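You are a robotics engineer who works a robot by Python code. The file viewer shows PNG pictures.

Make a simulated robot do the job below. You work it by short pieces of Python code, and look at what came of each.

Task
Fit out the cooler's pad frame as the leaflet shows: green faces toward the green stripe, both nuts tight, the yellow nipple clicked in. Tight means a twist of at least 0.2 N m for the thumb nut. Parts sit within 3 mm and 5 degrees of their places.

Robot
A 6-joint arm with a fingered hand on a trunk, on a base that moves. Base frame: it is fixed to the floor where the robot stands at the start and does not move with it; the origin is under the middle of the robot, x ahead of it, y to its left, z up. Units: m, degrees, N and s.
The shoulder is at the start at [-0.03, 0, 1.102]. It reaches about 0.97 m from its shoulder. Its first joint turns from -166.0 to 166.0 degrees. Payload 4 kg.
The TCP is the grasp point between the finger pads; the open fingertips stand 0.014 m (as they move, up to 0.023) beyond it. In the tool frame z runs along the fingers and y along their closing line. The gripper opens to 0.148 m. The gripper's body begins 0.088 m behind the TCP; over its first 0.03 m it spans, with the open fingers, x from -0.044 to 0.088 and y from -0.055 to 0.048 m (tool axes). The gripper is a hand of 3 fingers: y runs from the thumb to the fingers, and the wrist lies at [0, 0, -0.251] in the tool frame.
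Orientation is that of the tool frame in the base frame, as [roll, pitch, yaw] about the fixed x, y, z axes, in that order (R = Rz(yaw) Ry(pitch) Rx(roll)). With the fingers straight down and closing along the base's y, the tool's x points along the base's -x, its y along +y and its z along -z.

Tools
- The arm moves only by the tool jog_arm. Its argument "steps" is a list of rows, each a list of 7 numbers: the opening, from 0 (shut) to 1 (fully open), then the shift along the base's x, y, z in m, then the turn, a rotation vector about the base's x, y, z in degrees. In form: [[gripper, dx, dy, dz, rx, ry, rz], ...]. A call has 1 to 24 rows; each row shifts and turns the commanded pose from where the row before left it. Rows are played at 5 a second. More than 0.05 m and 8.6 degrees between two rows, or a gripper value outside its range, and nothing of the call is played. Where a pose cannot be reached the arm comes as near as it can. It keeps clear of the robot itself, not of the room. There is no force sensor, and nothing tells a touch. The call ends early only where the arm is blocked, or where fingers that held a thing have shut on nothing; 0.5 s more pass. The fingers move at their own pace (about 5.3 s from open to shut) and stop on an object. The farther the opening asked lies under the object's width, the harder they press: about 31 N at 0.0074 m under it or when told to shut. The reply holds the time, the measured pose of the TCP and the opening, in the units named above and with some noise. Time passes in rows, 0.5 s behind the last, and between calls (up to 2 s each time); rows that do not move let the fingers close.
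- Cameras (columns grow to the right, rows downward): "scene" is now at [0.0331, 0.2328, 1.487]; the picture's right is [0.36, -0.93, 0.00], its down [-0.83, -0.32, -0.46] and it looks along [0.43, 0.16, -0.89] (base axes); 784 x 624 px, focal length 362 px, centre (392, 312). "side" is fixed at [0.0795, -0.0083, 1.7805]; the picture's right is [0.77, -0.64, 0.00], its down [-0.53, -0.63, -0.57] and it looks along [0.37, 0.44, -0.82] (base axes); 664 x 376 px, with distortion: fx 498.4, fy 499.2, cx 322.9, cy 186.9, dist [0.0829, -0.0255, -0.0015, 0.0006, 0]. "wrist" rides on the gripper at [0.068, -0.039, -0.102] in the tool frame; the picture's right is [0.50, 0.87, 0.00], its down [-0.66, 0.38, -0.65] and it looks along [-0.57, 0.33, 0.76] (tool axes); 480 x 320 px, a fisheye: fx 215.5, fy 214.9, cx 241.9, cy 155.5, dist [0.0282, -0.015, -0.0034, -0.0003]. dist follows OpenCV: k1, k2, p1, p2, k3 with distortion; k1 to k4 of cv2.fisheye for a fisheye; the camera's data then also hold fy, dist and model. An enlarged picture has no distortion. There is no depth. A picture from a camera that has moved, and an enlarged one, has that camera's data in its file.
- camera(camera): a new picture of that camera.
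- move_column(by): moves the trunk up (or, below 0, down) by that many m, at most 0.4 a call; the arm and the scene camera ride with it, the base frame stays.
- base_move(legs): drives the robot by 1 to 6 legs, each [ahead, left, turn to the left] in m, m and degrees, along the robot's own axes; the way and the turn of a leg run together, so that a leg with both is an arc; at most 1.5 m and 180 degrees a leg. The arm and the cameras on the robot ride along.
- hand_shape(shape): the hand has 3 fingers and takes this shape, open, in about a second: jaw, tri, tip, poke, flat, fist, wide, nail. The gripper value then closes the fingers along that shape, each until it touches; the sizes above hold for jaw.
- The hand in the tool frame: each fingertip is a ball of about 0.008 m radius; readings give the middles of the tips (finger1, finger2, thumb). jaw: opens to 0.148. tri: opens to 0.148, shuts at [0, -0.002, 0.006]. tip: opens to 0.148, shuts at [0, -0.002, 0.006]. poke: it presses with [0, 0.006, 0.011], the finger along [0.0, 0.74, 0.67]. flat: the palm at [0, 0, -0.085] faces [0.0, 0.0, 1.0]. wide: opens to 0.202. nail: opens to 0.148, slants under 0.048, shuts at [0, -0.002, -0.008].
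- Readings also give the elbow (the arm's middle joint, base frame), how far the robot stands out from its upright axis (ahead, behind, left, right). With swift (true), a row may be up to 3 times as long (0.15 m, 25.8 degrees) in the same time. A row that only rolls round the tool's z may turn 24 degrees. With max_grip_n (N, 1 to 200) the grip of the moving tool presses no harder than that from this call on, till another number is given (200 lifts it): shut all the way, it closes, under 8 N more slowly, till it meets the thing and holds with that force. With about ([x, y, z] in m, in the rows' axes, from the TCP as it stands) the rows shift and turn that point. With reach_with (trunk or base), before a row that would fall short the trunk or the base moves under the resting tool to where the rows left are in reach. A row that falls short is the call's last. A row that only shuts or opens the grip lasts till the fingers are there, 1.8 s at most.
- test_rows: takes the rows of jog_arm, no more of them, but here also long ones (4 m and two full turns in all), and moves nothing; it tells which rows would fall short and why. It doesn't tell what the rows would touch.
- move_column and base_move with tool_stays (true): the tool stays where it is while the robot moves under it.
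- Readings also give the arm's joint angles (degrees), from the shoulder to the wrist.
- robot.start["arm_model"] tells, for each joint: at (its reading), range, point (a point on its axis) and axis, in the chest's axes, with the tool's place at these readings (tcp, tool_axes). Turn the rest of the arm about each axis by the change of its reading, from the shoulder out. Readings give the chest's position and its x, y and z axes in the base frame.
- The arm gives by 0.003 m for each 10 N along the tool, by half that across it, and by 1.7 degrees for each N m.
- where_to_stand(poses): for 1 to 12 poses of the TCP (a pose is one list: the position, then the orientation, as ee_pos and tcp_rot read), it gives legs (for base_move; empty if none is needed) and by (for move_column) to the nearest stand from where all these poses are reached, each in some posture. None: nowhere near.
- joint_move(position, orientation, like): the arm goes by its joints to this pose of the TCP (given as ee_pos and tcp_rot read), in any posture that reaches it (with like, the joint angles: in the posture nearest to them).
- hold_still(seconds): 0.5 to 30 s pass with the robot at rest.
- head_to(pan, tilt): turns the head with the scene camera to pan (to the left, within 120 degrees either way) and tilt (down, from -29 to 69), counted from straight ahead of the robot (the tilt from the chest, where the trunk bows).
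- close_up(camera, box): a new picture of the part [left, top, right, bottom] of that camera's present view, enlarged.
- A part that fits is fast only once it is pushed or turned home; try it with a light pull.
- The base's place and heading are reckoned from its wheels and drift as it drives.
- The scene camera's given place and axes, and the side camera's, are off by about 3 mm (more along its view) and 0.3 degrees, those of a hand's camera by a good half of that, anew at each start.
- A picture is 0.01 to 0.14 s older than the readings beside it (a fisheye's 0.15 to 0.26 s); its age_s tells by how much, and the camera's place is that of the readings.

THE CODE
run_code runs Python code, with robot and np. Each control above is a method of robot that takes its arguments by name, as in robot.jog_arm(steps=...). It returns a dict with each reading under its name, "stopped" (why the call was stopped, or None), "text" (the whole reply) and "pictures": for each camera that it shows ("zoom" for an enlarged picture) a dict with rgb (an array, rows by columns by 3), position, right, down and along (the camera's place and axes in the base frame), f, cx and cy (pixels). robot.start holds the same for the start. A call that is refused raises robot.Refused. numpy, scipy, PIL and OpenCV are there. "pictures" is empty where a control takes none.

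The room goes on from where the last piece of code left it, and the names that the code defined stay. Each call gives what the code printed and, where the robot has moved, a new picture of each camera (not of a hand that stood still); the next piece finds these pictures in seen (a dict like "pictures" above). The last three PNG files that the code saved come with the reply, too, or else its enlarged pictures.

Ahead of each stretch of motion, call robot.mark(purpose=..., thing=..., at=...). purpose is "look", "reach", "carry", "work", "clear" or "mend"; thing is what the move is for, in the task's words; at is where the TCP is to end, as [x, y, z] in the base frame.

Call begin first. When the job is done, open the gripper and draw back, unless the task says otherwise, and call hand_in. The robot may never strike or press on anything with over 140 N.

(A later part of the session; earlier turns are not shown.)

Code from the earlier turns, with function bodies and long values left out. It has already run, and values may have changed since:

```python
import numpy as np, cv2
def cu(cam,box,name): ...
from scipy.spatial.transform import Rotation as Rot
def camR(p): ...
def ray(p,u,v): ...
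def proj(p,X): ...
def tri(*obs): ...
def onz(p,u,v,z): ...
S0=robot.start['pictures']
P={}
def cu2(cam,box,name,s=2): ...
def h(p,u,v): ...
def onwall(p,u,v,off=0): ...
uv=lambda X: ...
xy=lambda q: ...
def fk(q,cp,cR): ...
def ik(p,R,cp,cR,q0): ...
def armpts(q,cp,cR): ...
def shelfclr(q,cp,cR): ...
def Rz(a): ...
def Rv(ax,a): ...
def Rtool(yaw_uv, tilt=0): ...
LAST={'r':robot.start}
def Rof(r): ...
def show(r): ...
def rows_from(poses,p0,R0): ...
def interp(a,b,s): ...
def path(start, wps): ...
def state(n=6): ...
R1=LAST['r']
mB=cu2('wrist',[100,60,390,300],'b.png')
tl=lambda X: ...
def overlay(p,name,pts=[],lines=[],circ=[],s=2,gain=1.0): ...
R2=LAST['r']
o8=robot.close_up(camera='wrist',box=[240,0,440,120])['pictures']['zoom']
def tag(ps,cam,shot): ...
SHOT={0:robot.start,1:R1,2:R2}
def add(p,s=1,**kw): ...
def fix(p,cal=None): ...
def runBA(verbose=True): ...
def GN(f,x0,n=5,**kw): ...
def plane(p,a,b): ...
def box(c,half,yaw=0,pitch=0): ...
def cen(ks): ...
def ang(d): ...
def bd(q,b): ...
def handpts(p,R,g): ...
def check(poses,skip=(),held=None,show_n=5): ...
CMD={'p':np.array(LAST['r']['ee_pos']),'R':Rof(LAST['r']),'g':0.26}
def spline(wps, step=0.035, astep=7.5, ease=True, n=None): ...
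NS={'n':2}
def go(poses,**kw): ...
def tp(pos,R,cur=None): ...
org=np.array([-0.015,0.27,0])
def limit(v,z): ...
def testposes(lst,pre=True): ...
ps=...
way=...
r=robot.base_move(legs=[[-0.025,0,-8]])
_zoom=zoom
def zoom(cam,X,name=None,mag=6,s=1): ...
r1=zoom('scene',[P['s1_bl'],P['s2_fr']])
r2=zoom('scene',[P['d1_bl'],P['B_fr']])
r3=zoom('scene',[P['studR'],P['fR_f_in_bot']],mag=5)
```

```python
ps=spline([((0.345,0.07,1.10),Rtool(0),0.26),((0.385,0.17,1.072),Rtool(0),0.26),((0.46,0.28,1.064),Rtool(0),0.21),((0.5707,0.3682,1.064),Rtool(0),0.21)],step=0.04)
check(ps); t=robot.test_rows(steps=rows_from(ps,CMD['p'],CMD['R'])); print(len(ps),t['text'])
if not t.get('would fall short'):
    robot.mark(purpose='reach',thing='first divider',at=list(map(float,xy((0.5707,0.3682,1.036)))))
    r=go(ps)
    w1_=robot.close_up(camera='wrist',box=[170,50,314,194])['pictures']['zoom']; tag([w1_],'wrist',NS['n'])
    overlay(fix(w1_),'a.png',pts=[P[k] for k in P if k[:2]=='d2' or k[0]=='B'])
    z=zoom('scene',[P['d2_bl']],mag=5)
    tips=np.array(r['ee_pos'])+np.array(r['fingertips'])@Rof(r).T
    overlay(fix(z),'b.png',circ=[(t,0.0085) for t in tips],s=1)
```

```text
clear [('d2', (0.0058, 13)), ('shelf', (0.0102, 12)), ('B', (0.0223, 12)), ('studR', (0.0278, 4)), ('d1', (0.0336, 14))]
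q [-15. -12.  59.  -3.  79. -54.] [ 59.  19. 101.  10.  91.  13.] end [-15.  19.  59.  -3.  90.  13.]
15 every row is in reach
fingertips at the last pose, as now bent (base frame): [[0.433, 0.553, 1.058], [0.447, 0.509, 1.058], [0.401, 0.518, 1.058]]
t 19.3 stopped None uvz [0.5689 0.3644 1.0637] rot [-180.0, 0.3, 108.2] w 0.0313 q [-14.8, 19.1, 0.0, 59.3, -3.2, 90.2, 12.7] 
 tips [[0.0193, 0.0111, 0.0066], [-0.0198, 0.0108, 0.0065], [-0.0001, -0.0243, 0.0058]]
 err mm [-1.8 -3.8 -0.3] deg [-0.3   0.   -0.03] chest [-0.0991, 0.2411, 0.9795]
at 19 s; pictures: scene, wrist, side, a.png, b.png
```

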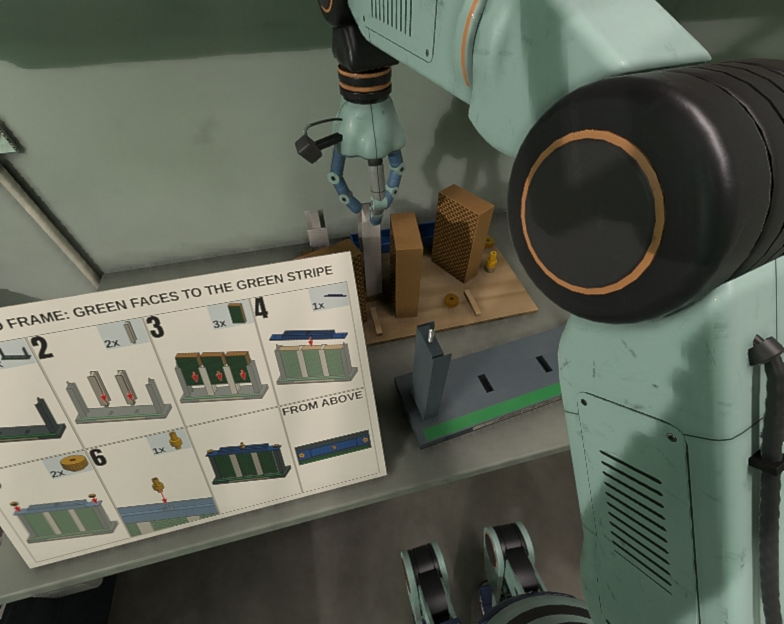

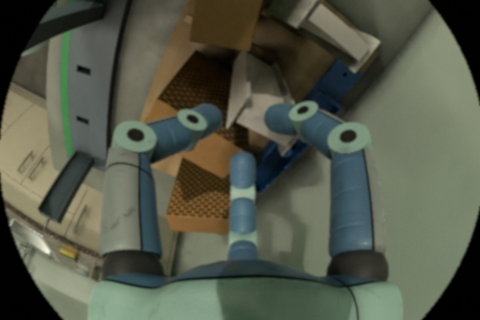

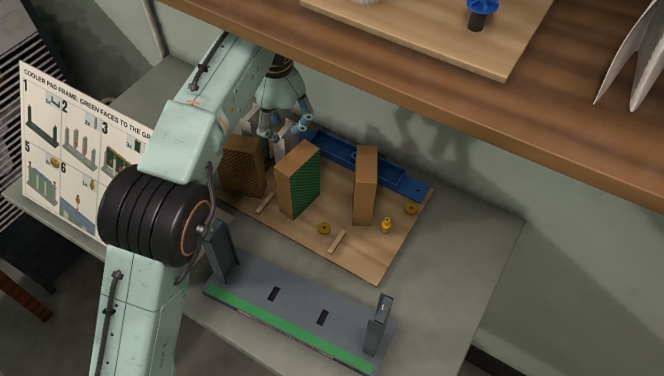

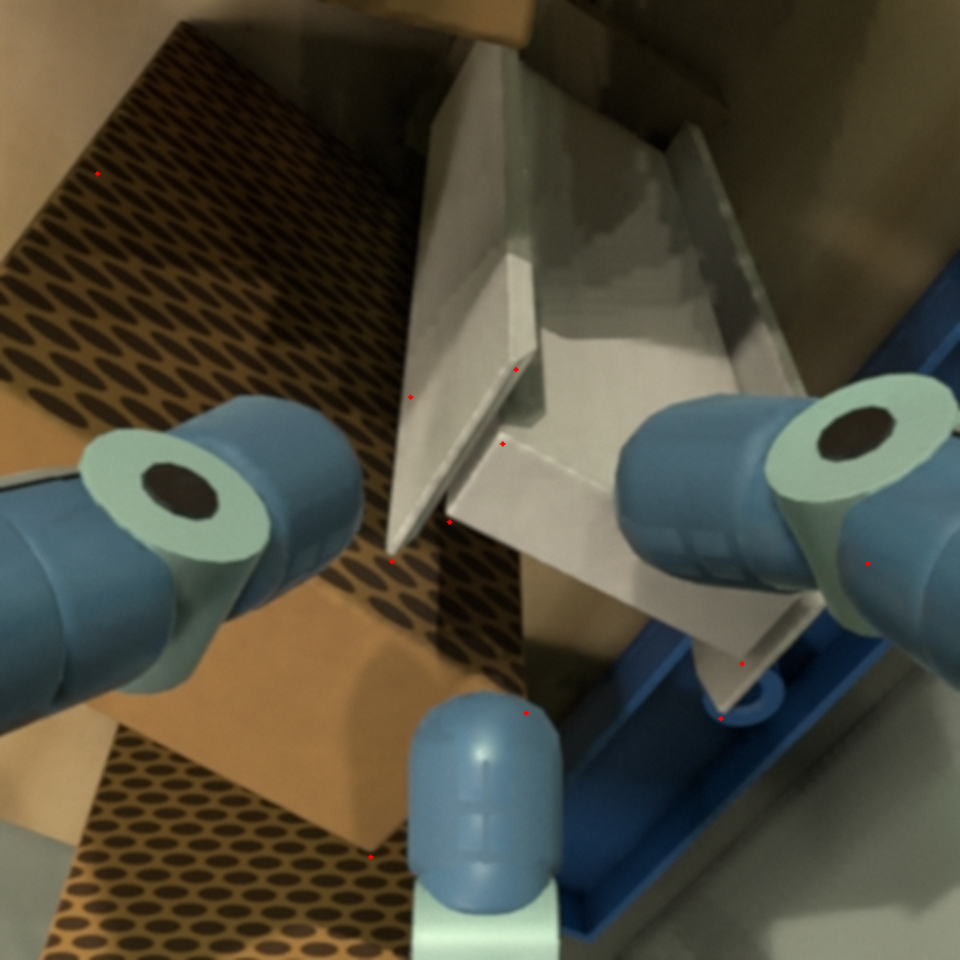

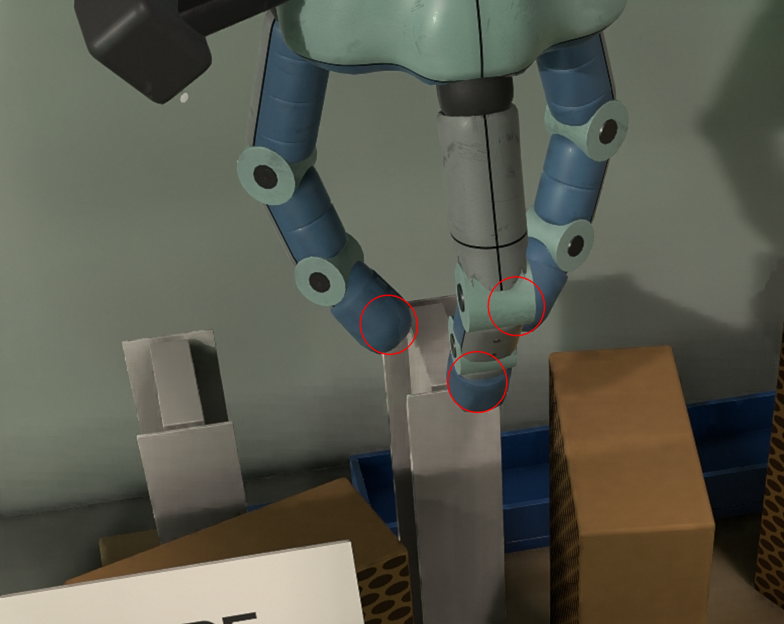

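```python
cts=[(Rof(s).T@(p['position']-np.array(s['ee_pos'])),Rof(s).T@camR(p)) for s,p in ((robot.start,S0['wrist']),(R1,mB),(R2,o8))]
print([c[0] for c in cts])
CT=np.array([0.0677,-0.0391,-0.1017]); CRt=Rot.from_matrix([c[1] for c in cts]).mean().as_matrix(); print(CRt)
def toolof(p):
    R=Rot.from_matrix(camR(p)@CRt.T).as_matrix(); return np.array(p['position'])-R@CT,R
for p in (w1_,seen['wrist'],robot.camera(camera='wrist')['pictures']['wrist'],r['pictures'].get('wrist')):
    if p: a,b=toolof(p); print(uv(a),Rot.from_matrix(b).as_euler('xyz',degrees=True),p['age_s'])
print(robot.camera(camera='wrist')['text'])
print(robot.test_rows(steps=[[0.21,0,0,0,0,0,0]]))
print(uv(np.array(robot.test_rows(steps=[[0.21,0,0,0,0,0,0]])['fingertips at the last pose, as now bent (base frame)']).mean(0)))
w2_=robot.close_up(camera='wrist',box=[170,50,314,194])['pictures']['zoom']; tag([w2_],'wrist',NS['n'])
overlay(fix(w2_),'a.png',pts=[P[k] for k in P if k[:2]=='d2' or k[0]=='B'])
```

```text
[array([ 0.0681, -0.0406, -0.1   ]), array([ 0.0675, -0.0395, -0.1013]), array([ 0.0653, -0.0371, -0.1022])]
[[ 0.5001 -0.655  -0.5665]
 [ 0.866   0.3784  0.327 ]
 [ 0.0002 -0.6541  0.7564]]
[0.5697 0.3651 1.0645] [179.8872   0.1786 108.2741] 0.223
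[0.5697 0.3651 1.0645] [179.8872   0.1786 108.2741] 0.223
[0.5697 0.3651 1.0645] [179.8872   0.1786 108.2741] 0.223
taken
{'stopped': None, 'text': 'every row is in reach\nfingertips at the last pose, as now bent (base frame): [[0.431, 0.549, 1.058], [0.443, 0.511, 1.058], [0.404, 0.519, 1.058]]', 'every row is in reach': '', 'fingertips at the last pose, as now bent (base frame)': [[0.431, 0.549, 1.058], [0.443, 0.511, 1.058], [0.404, 0.519, 1.058]], 'pictures': {}}
[0.5692 0.3667 1.058 ]
at 19 s; pictures: scene, wrist, side, a.png
```

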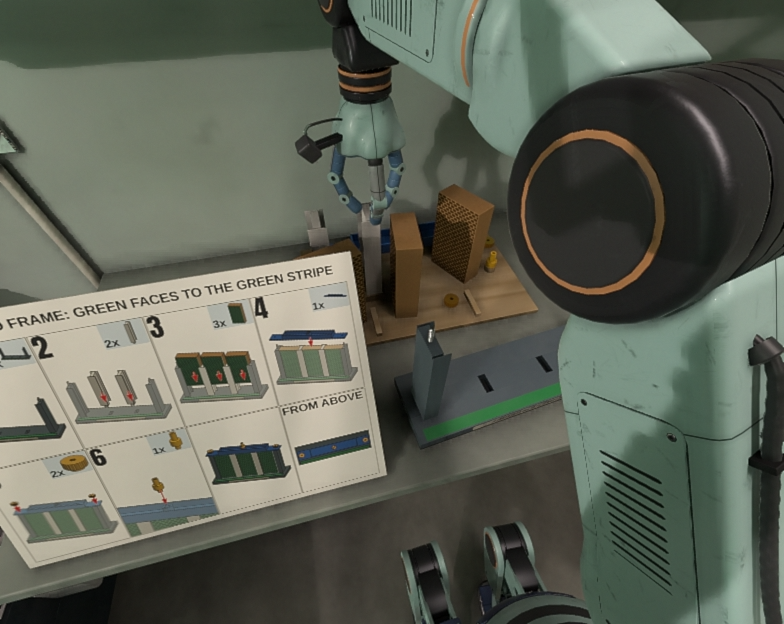

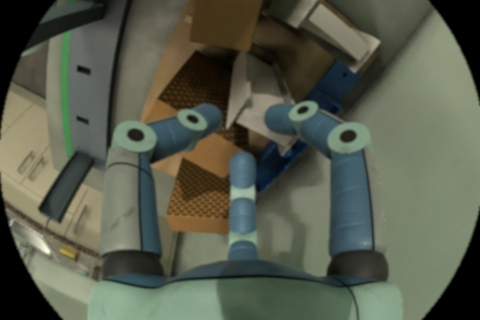

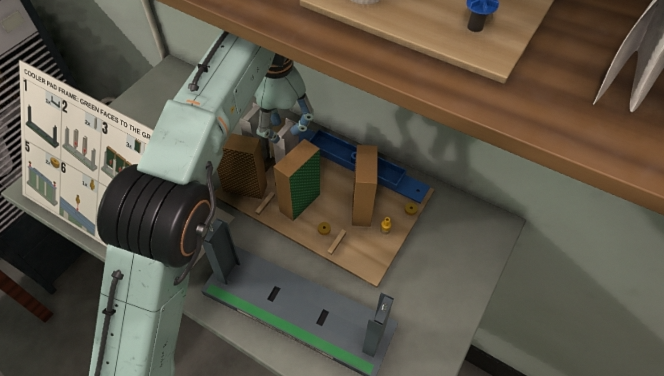

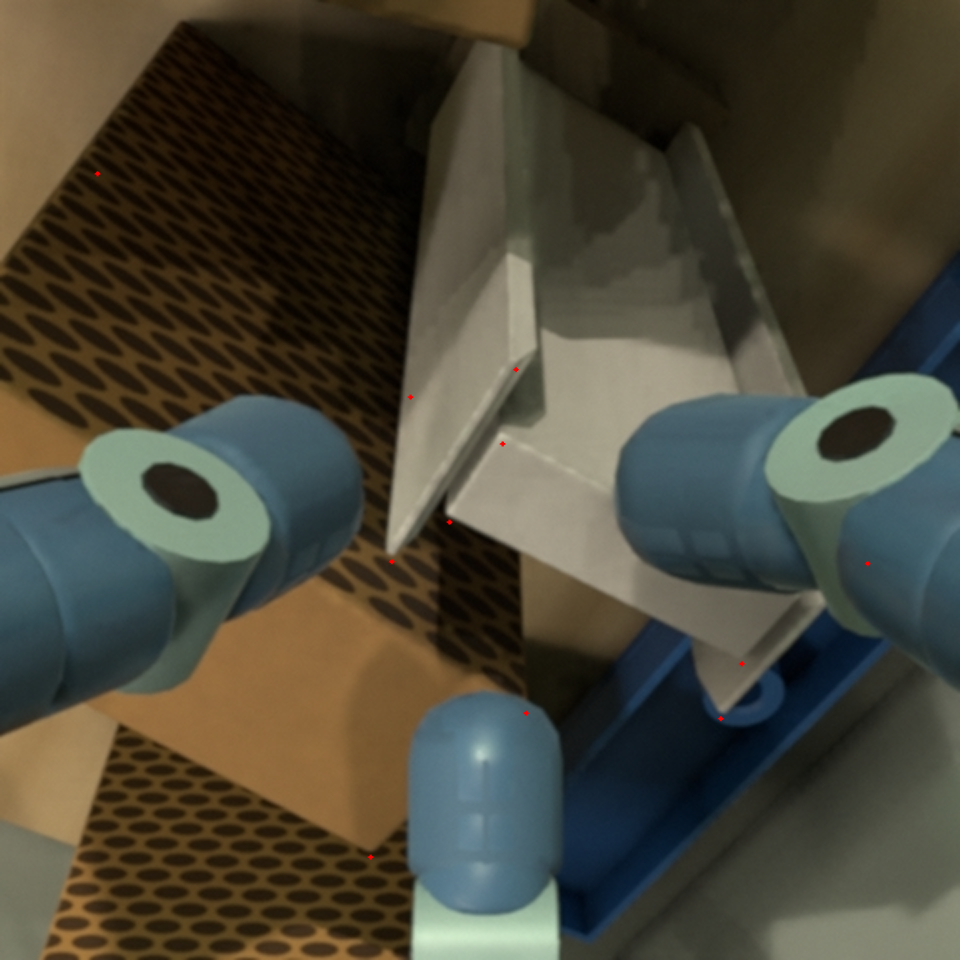

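```python
def wz(box,name=None,s=2,gain=1):
    z=dict(robot.close_up(camera='wrist',box=box)['pictures']['zoom']); tag([z],'wrist',NS['n'])
    if name: overlay(z,name,s=s,gain=gain)
    return z
def now():
    a,b=toolof(robot.camera(camera='wrist')['pictures']['wrist']); print('cam-tool',uv(a),np.degrees(uv(Rot.from_matrix(b@CMD['R'].T).as_rotvec())).round(2),'cmd',uv(CMD['p'])); return a,b
ps=spline([((0.5712,0.3708,1.055),Rtool(0),0.21),((0.5712,0.3708,1.036),Rtool(0),0.21)],step=0.01)
r=go(ps); now()
w1_=wz([170,50,314,194]); overlay(fix(w1_),'a.png',pts=[P[k] for k in P if k[:2]=='d2' or k[0]=='B'])
z=zoom('scene',[P['d2_bl']],'b.png',mag=6); z2=zoom('side',[P['d2w_fl']],'c.png',mag=6,s=2)
```

```text
t 20.6 stopped None uvz [0.5686 0.3704 1.0359] rot [179.9, 0.3, 108.3] w 0.0313 q [-15.2, 18.8, 0.0, 64.5, -3.3, 85.2, 13.3] 
 tips [[0.0193, 0.0111, 0.0066], [-0.0198, 0.0108, 0.0065], [-0.0001, -0.0243, 0.0058]]
 err mm [-2.6 -0.4 -0.1] deg [-0.3  -0.1   0.07] chest [-0.099, 0.2412, 0.9795]
cam-tool [0.5688 0.3708 1.035 ] [-0.    0.12  0.05] cmd [0.5712 0.3708 1.036 ]
at 21 s; pictures: scene, wrist, side, a.png, b.png, c.png
```

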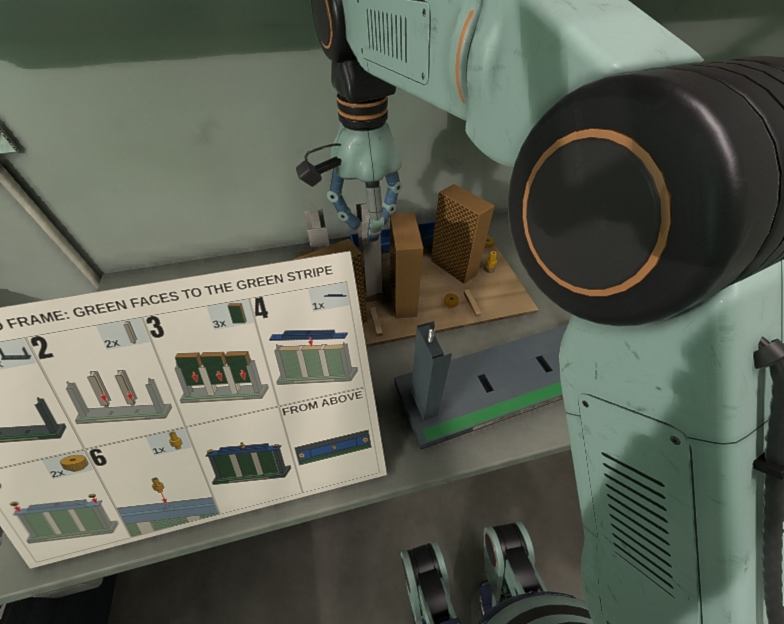

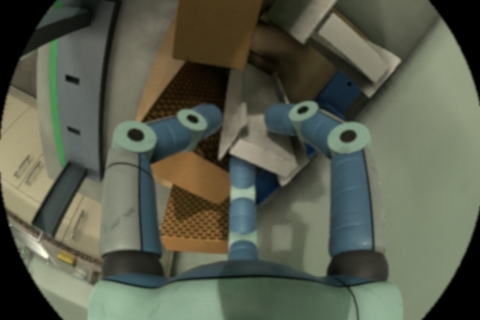

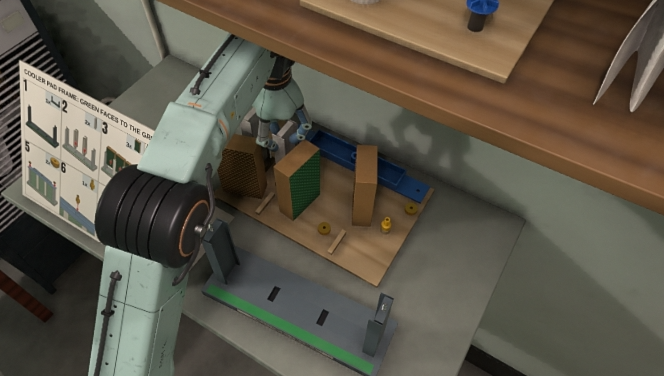

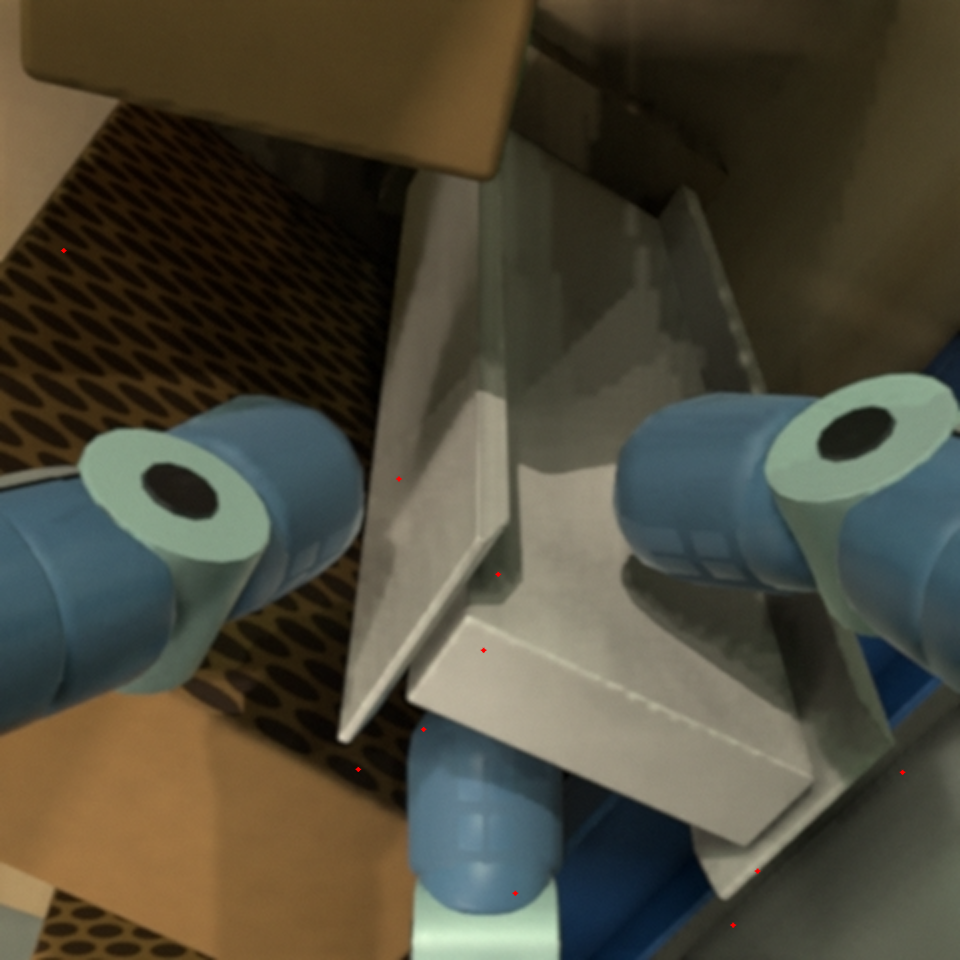

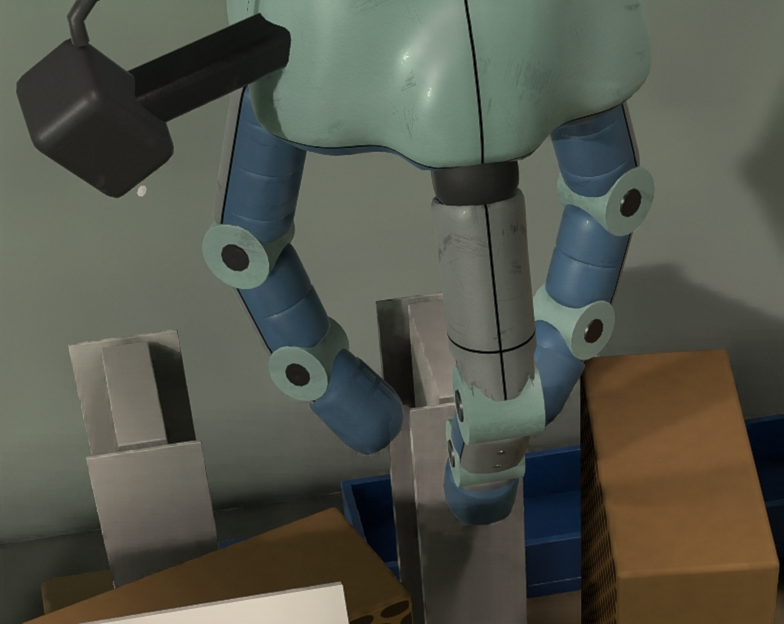

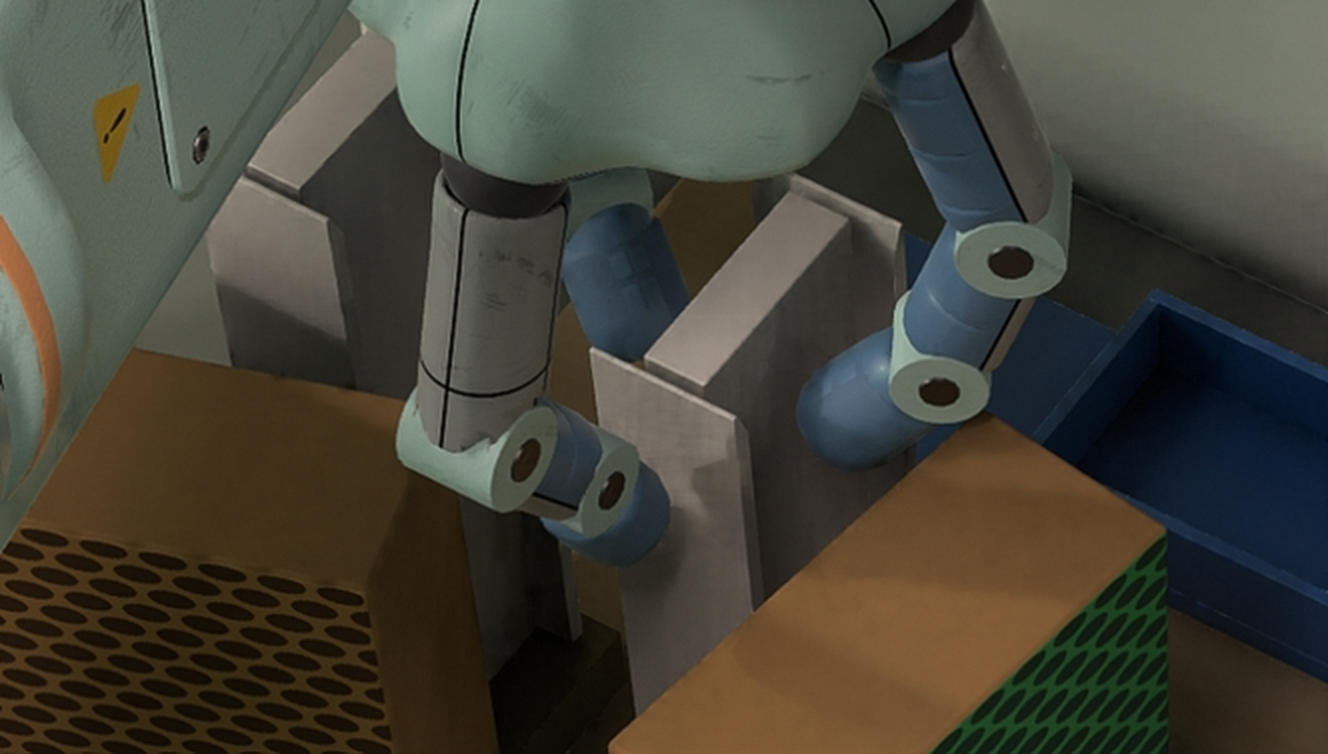

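```python
def setpose(p,pos,R):
    q=dict(p); q['position']=np.array(pos); q['right'],q['down'],q['along']=R.T; return q
SO=[(r1,'s1_bl',157.5,323),(r1,'s1_br',201,309.5),(r1,'s1_fl',215,426),(r1,'s1_fr',259.5,411),(r1,'s2_bl',504,211.5),(r1,'s2_br',544,199),(r1,'s2_fl',571,306),(r1,'s2_fr',612.5,292.5),
(r2,'d1_bl',23,195),(r2,'d1_br',131,181),(r2,'d1_fl',41,308),(r2,'d1_fr',154.5,291),(r2,'d2_bl',330,152),(r2,'d2_br',433,138),(r2,'d2_fl',363.5,259),(r2,'d2_fr',473,243.5),(r2,'d2w_fl',393,248),(r2,'d2w_fr',438,242),
(r3,'studR',537.5,60),(r3,'pR_bl',409,77),(r3,'pR_fl',529,184),(r3,'pR_fr',571,172),(r3,'fR_f_in_bot',233,545)]
f0=fix(r1)
def f(x):
    pos=f0['position']+x[:3]; R=Rot.from_rotvec(x[3:]).as_matrix()@camR(f0)
    return np.concatenate([proj(setpose(p,pos,R),P[k])[0]-[u,v] for p,k,u,v in SO]+[x/0.001])
s=GN(f,np.zeros(6)); print(s.x*1000,np.abs(s.fun).max())
SCN=[f0['position']+s.x[:3],Rot.from_rotvec(s.x[3:]).as_matrix()@camR(f0)]
print(r1['position'],z['position'],r1['along'],z['along'])
def F(p): return setpose(p,*SCN) if p['cam']=='scene' else fix(p)
print(proj(F(z),[P['d1_bl'],P['d1_fr']]),2*proj(F(z2),[P['d2_fl'],P['d2_fr']]))
FA={'1':30,'2':150,'t':270}
def dot(fg,r,zz,l):
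    a=np.radians(FA[fg]); return np.array([r*np.cos(a)-l*np.sin(a),r*np.sin(a)+l*np.cos(a),zz])
# dots: (pic,finger,joint,side,u,v)
DO=[(z,'1','p',-1,234.5,257),(z,'1','d',-1,297.5,374),(z,'2','p',1,631,202),(z,'2','d',1,593.5,330.5),(z,'t','p',1,459,405),(z,'t','d',1,451.5,452),
(z2,'2','p',1,1011/2,262/2),(z2,'2','d',1,939/2,392/2),(z2,'t','p',-1,526/2,460/2),(z2,'t','d',-1,611.5/2,490/2),
(w1_,'1','d',-1,856/2,434/2),(w1_,'t','d',1,180.5/2,491/2)]
wA=wz([100,60,390,300],'a.png'); wB=wz([30,50,130,150],'b.png'); wC=wz([290,0,410,120],'c.png')
```

```text
[-0.2432 -0.198   0.0434  0.1492  0.0289 -0.1038] 1.1827130346021022
[-0.0314  0.4631  1.374 ] [-0.0311  0.4629  1.374 ] [ 0.6411  0.0491 -0.7659] [ 0.6409  0.049  -0.7661]
[[ 70.1927 345.3339]
 [201.814  440.6381]] [[590.815  348.0199]
 [735.2113 418.0605]]
at 21 s; pictures: a.png, b.png, c.png
```

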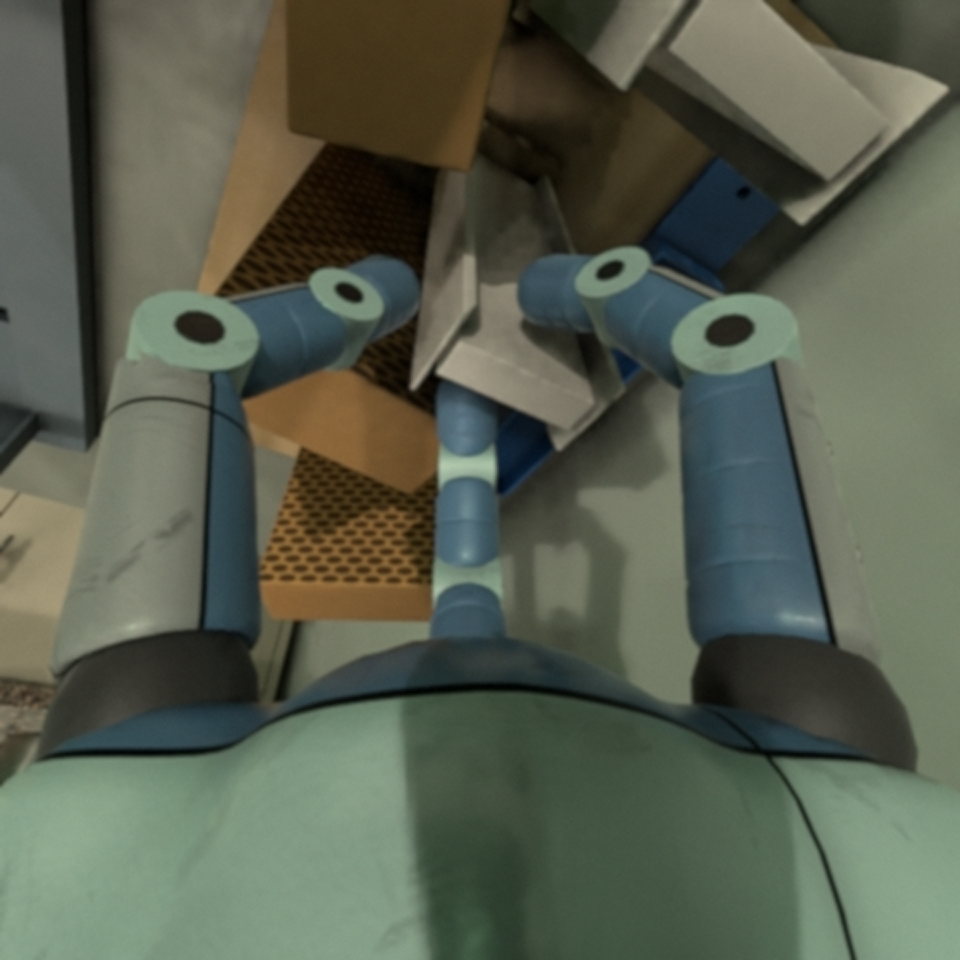

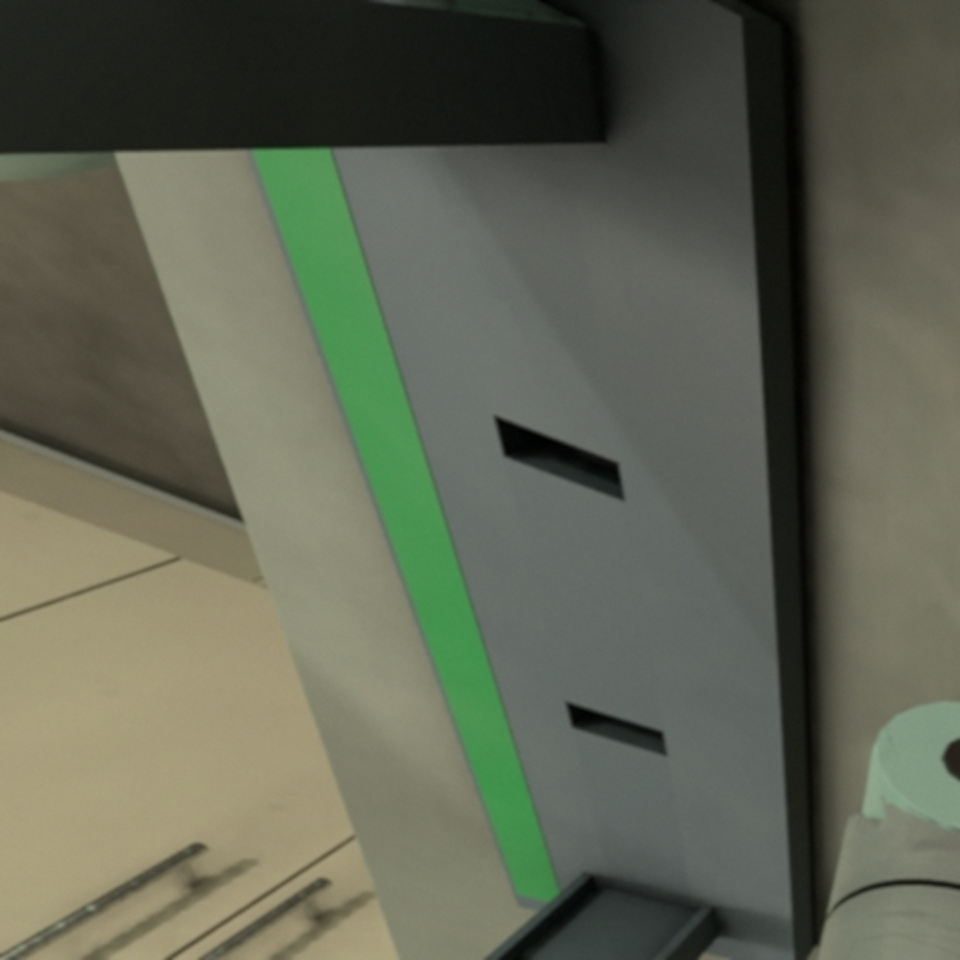

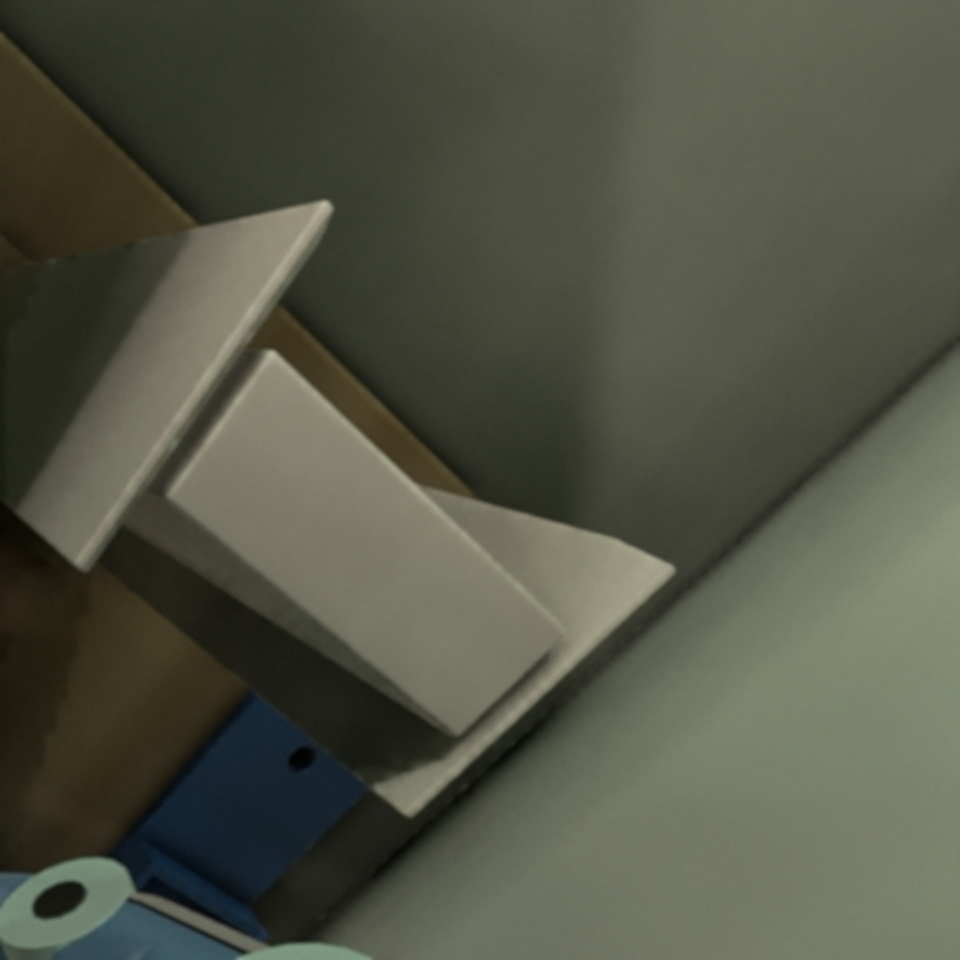

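```python
DO2=DO+[(wA,'1','p',-1,729.5/2,330/2),(wA,'t','p',1,199.5/2,326.5/2)]
WO=[(w1_,'d2w_fl',468,616),(w1_,'d2w_fr',408,698),(w1_,'d2w_br',746,845),(w1_,'d2_fr',343,741),(w1_,'d2_br',724,899),(w1_,'d2_bl',893,742),
(wB,'s1_fl',494,415),(wB,'s1_fr',503,455),(wB,'s1_bl',619,462),(wB,'s1_br',625,500),(wB,'s2_fl',566,701),(wB,'s2_fr',572,724),(wB,'s2_bl',663,733),(wB,'s2_br',667,755),
(wC,'d1_fl',329,200),(wC,'d1_fr',84,571),(wC,'d1w_fl',270,349),(wC,'d1w_fr',166,494),(wC,'d1w_br',457,738),(wC,'d1_bl',677,569),(wC,'d1_br',410,817)]
p0,R0=toolof(w1_); p0=(p0+np.array(LAST['r']['ee_pos'])+CMD['p'])/3; R0=CMD['R']
jk=[(a,b) for a in '12t' for b in 'pd']
def un(x):
    pt=p0+x[:3]; Rt=Rot.from_rotvec(x[3:6]).as_matrix()@R0
    ct=CT+CRt@x[6:9]; cr=CRt@Rot.from_rotvec(x[9:12]).as_matrix()
    return pt,Rt,ct,cr,dict(zip(jk,x[12:24].reshape(-1,2))),dict(p=x[24],d=x[25])
def f(x):
    pt,Rt,ct,cr,J,L=un(x); res=[x[:3]/0.0015,x[3:6]/0.002,x[6:9]/0.0018,x[9:12]/0.003]
    G=lambda p: setpose(p,pt+Rt@ct,Rt@cr) if p['cam']=='wrist' else F(p)
    for p,fg,j,sd,u,v in DO2: res.append((proj(G(p),pt+Rt@dot(fg,*J[fg,j],sd*L[j]))[0]-[u,v])/0.7)
    for p,k,u,v in WO: res.append((proj(G(p),P[k])[0]-[u/2,v/2])/1.0)
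    res+= [(J['1','p']-J['2','p'])/0.0004,(J['1','d']-J['2','d'])/0.0004,(J['1','p']-J['t','p'])[1:]/0.0004]
    return np.concatenate(res)
s=GN(f,np.r_[np.zeros(12),[0.054,-0.041,0.038,-0.01]*3,0.0092,0.0088]); pt,Rt,WCT,WCR,J,LL=un(s.x)
print(np.sqrt(np.mean(s.fun**2)),np.abs(s.fun).max(),uv(pt),np.degrees(uv(s.x[3:6])),s.x[6:12]*1000,J,LL)
print('holeL',uv(onz(setpose(wC,pt+Rt@WCT,Rt@WCR),301/2,759/2,0.8731)))
```

```text
0.864658075676234 2.45646285420969 [0.5715 0.3687 1.0364] [-0.0902  0.0133  0.0643] [-1.0466 -0.2017 -1.5968 -3.7552 -0.8764 -0.4875] {('1', 'p'): array([ 0.0523, -0.0392]), ('1', 'd'): array([ 0.0398, -0.0073]), ('2', 'p'): array([ 0.0522, -0.0391]), ('2', 'd'): array([ 0.0398, -0.007 ]), ('t', 'p'): array([ 0.0541, -0.0396]), ('t', 'd'): array([ 0.0344, -0.012 ])} {'p': np.float64(0.009260508646116826), 'd': np.float64(0.008376025899494034)}
holeL [0.7099 0.4255 0.8731]
at 21 s; pictures: none, as the robot has not moved
```

```python
CMD['p']=pt.copy()
g=xy((0.571,0.3683,1.0364))
r=go([(g,Rtool(0),0.17),(g,Rtool(0),0.0),(g,Rtool(0),0.0)],max_grip_n=20)
def W(p,pt=None,Rt=None):
    pt=CMD['p'] if pt is None else pt; Rt=CMD['R'] if Rt is None else Rt
    return setpose(p,pt+Rt@WCT,Rt@WCR)
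w1_=wz([170,50,314,194]); overlay(W(w1_),'a.png',pts=[P[k] for k in P if k[:2]=='d2' or k[0]=='B'])
z=zoom('scene',[P['d2_bl']]); z2=zoom('side',[P['d2w_fl']])
overlay(F(z),'b.png',pts=[P[k] for k in P if k[:2]=='d2'],s=1.5); overlay(F(z2),'c.png',pts=[P[k] for k in P if k[:2]=='d2'])
```

```text
t 22.1 stopped None uvz [0.5685 0.3699 1.0363] rot [179.9, 0.3, 108.3] w 0.0191 q [-15.1, 18.8, 0.0, 64.5, -3.3, 85.2, 13.3] 
 tips [[0.0108, 0.0058, 0.0039], [-0.0109, 0.0062, 0.0038], [-0.0002, -0.013, 0.0039]]
 err mm [-2.5  1.6 -0.1] deg [-0.3  -0.1   0.07] chest [-0.099, 0.2412, 0.9795]
at 22 s; pictures: scene, wrist, side, a.png, b.png, c.png
```

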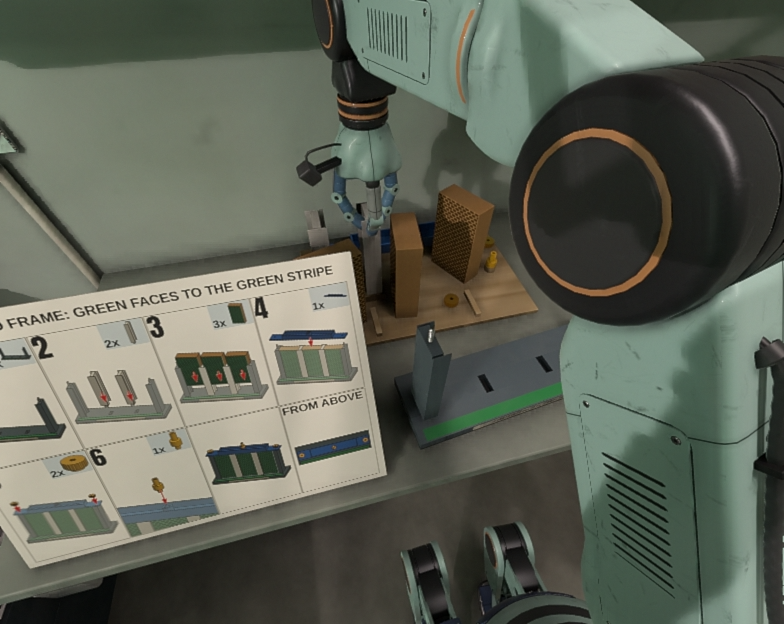

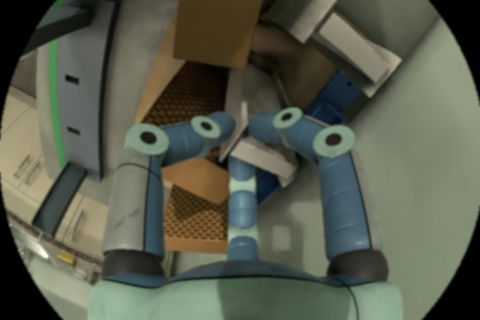

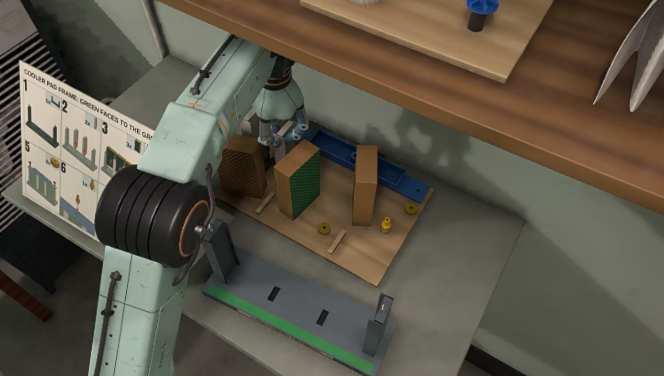

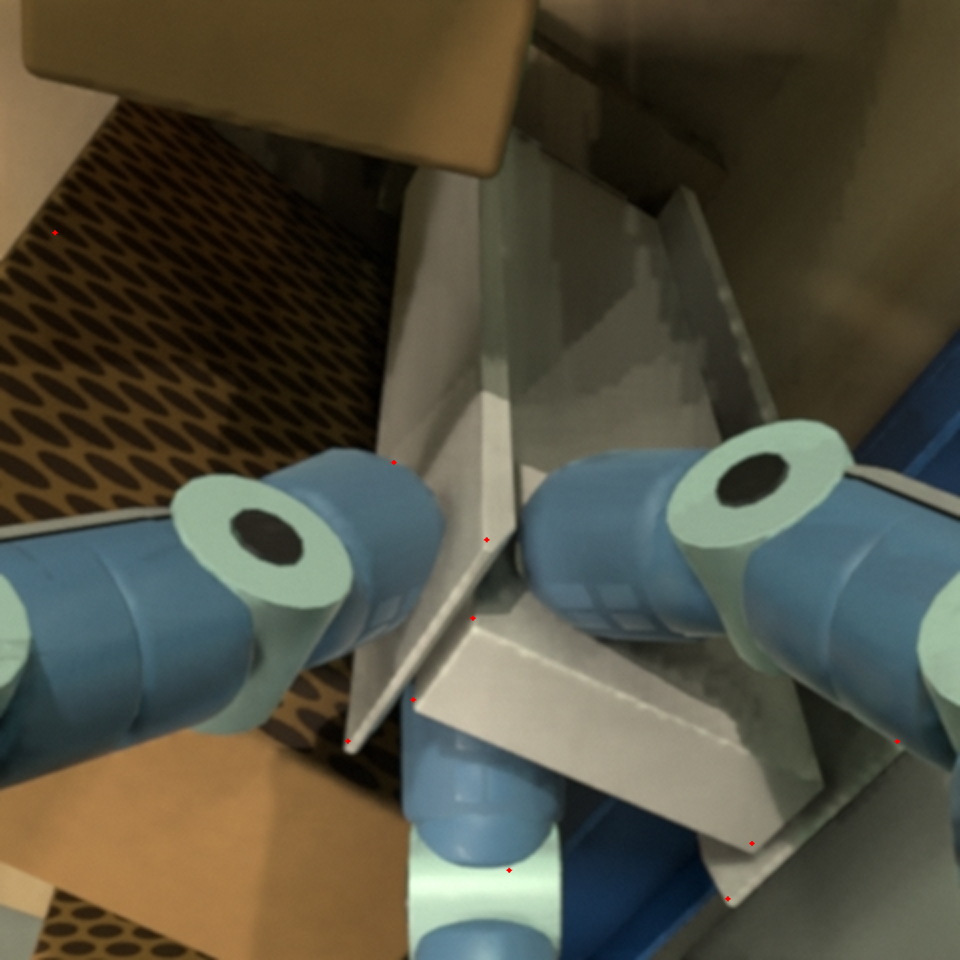

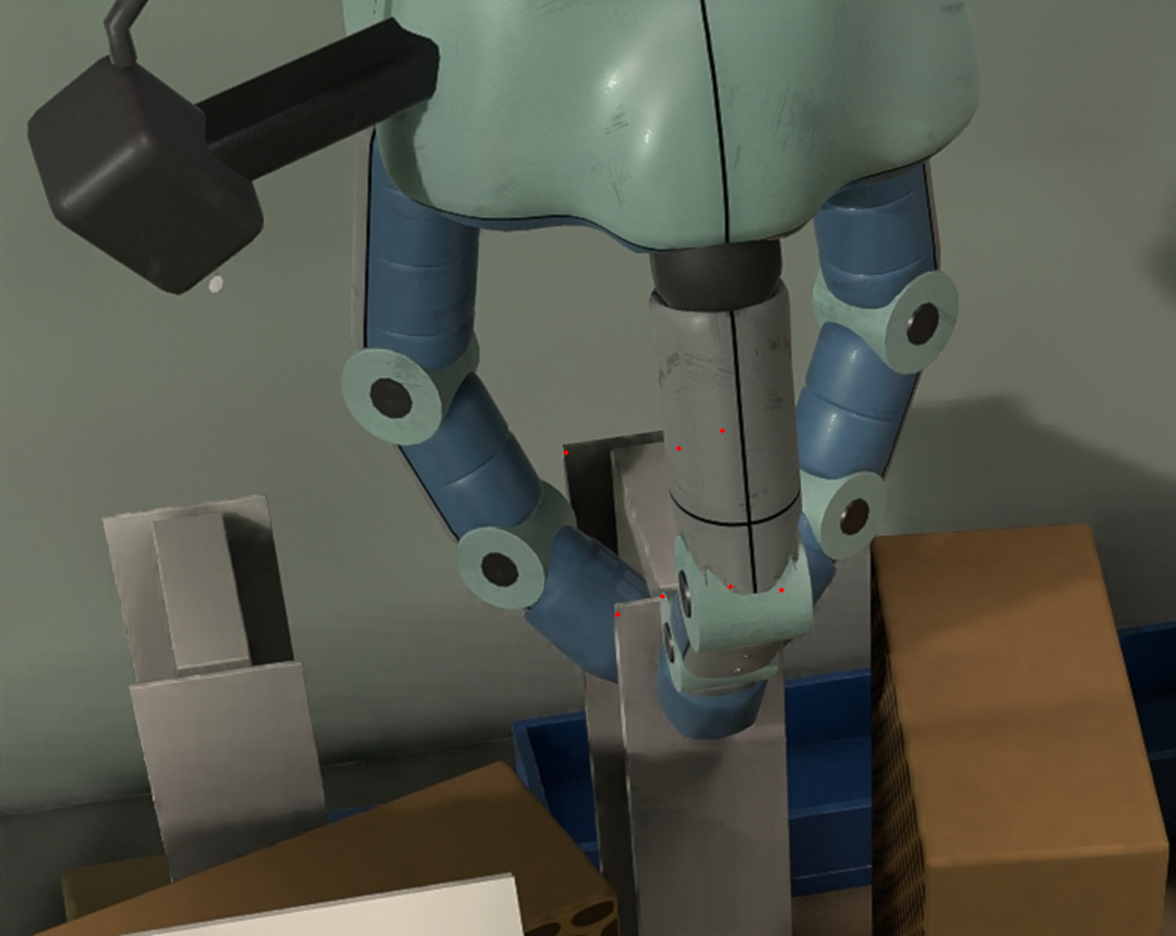

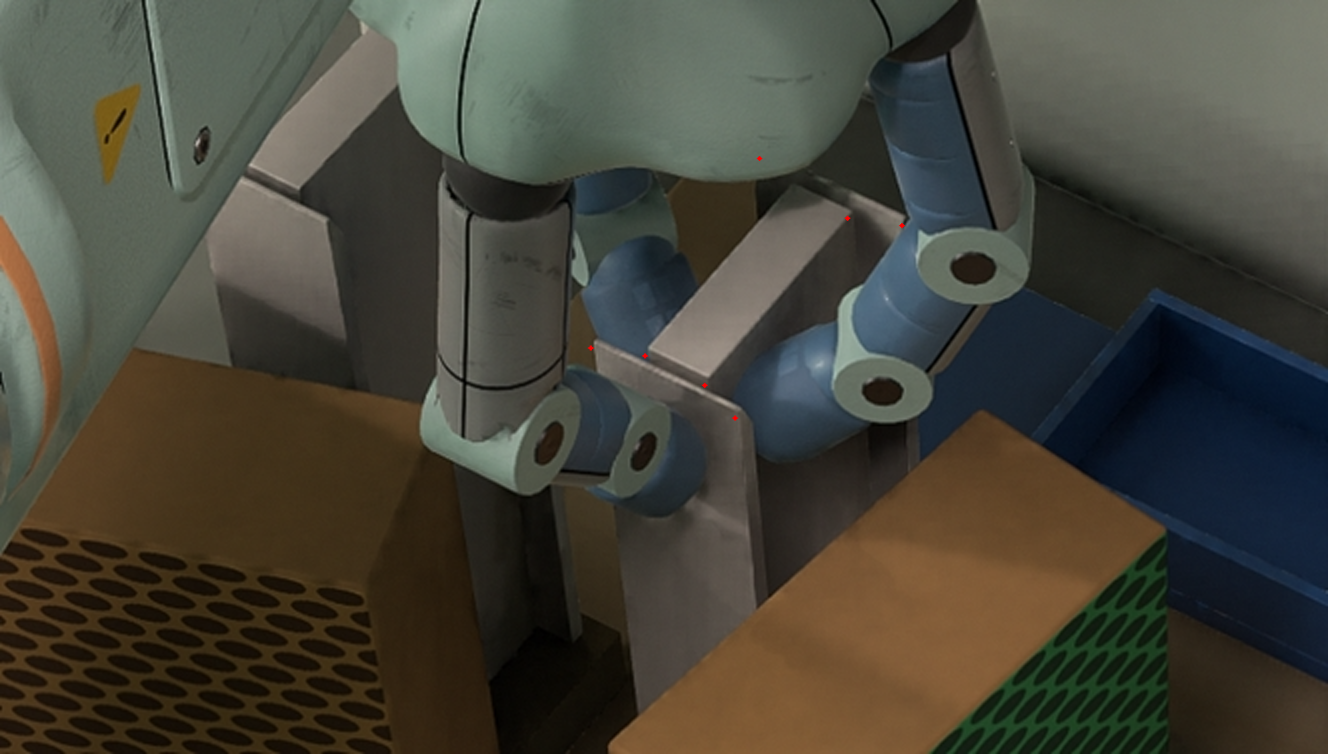

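```python
robot.mark(purpose='carry',thing='first divider',at=list(map(float,xy((0.337,0.137,1.032)))))
r=go(spline([((0.5703,0.3683,1.0585),Rtool(0),0)],step=0.007))
def divlines(c,R=np.eye(3),H=0.161,tl=0.014):
    # c: uvz of the top centre; R in uv axes
    L=[]
    def ad(*pts): L.append(xy(np.array(c)+np.array(pts)@R.T))
    for s in (-1,1):
        ad((s*.0243,-.014,0),(s*.0243,.014,0)); ad((s*.0243,-.014,0),(s*.0243,-.014,-H),(s*.0243,.014,-H),(s*.0243,.014,0))
    ad((-.021,-.006,0),(-.021,.006,0),(.021,.006,0),(.021,-.006,0),(-.021,-.006,0))
    ad((-.015,-.006,-H-tl),(-.015,.006,-H-tl),(.015,.006,-H-tl),(.015,-.006,-H-tl),(-.015,-.006,-H-tl))
    return L
c=uv(CMD['p'])+[0.0168,0,0.008]
w1_=wz([170,40,314,184]); overlay(W(w1_),'a.png',lines=divlines(c),gain=1.4)
z=zoom('scene',[xy(c-[0,0,0.09])],mag=5); overlay(F(z),'b.png',lines=divlines(c),s=1.5,gain=1.4)
```

```text
t 23.6 stopped None uvz [0.5674 0.3702 1.0583] rot [179.9, 0.3, 108.3] w 0.0188 q [-15.3, 18.7, 0.0, 61.0, -3.3, 88.8, 13.2] 
 tips [[0.0108, 0.0058, 0.0039], [-0.0109, 0.0062, 0.0038], [-0.0002, -0.013, 0.0039]]
 err mm [-2.9  1.9 -0.2] deg [-0.3  -0.1   0.07] chest [-0.099, 0.2412, 0.9795]
at 24 s; pictures: scene, wrist, side, a.png, b.png
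```

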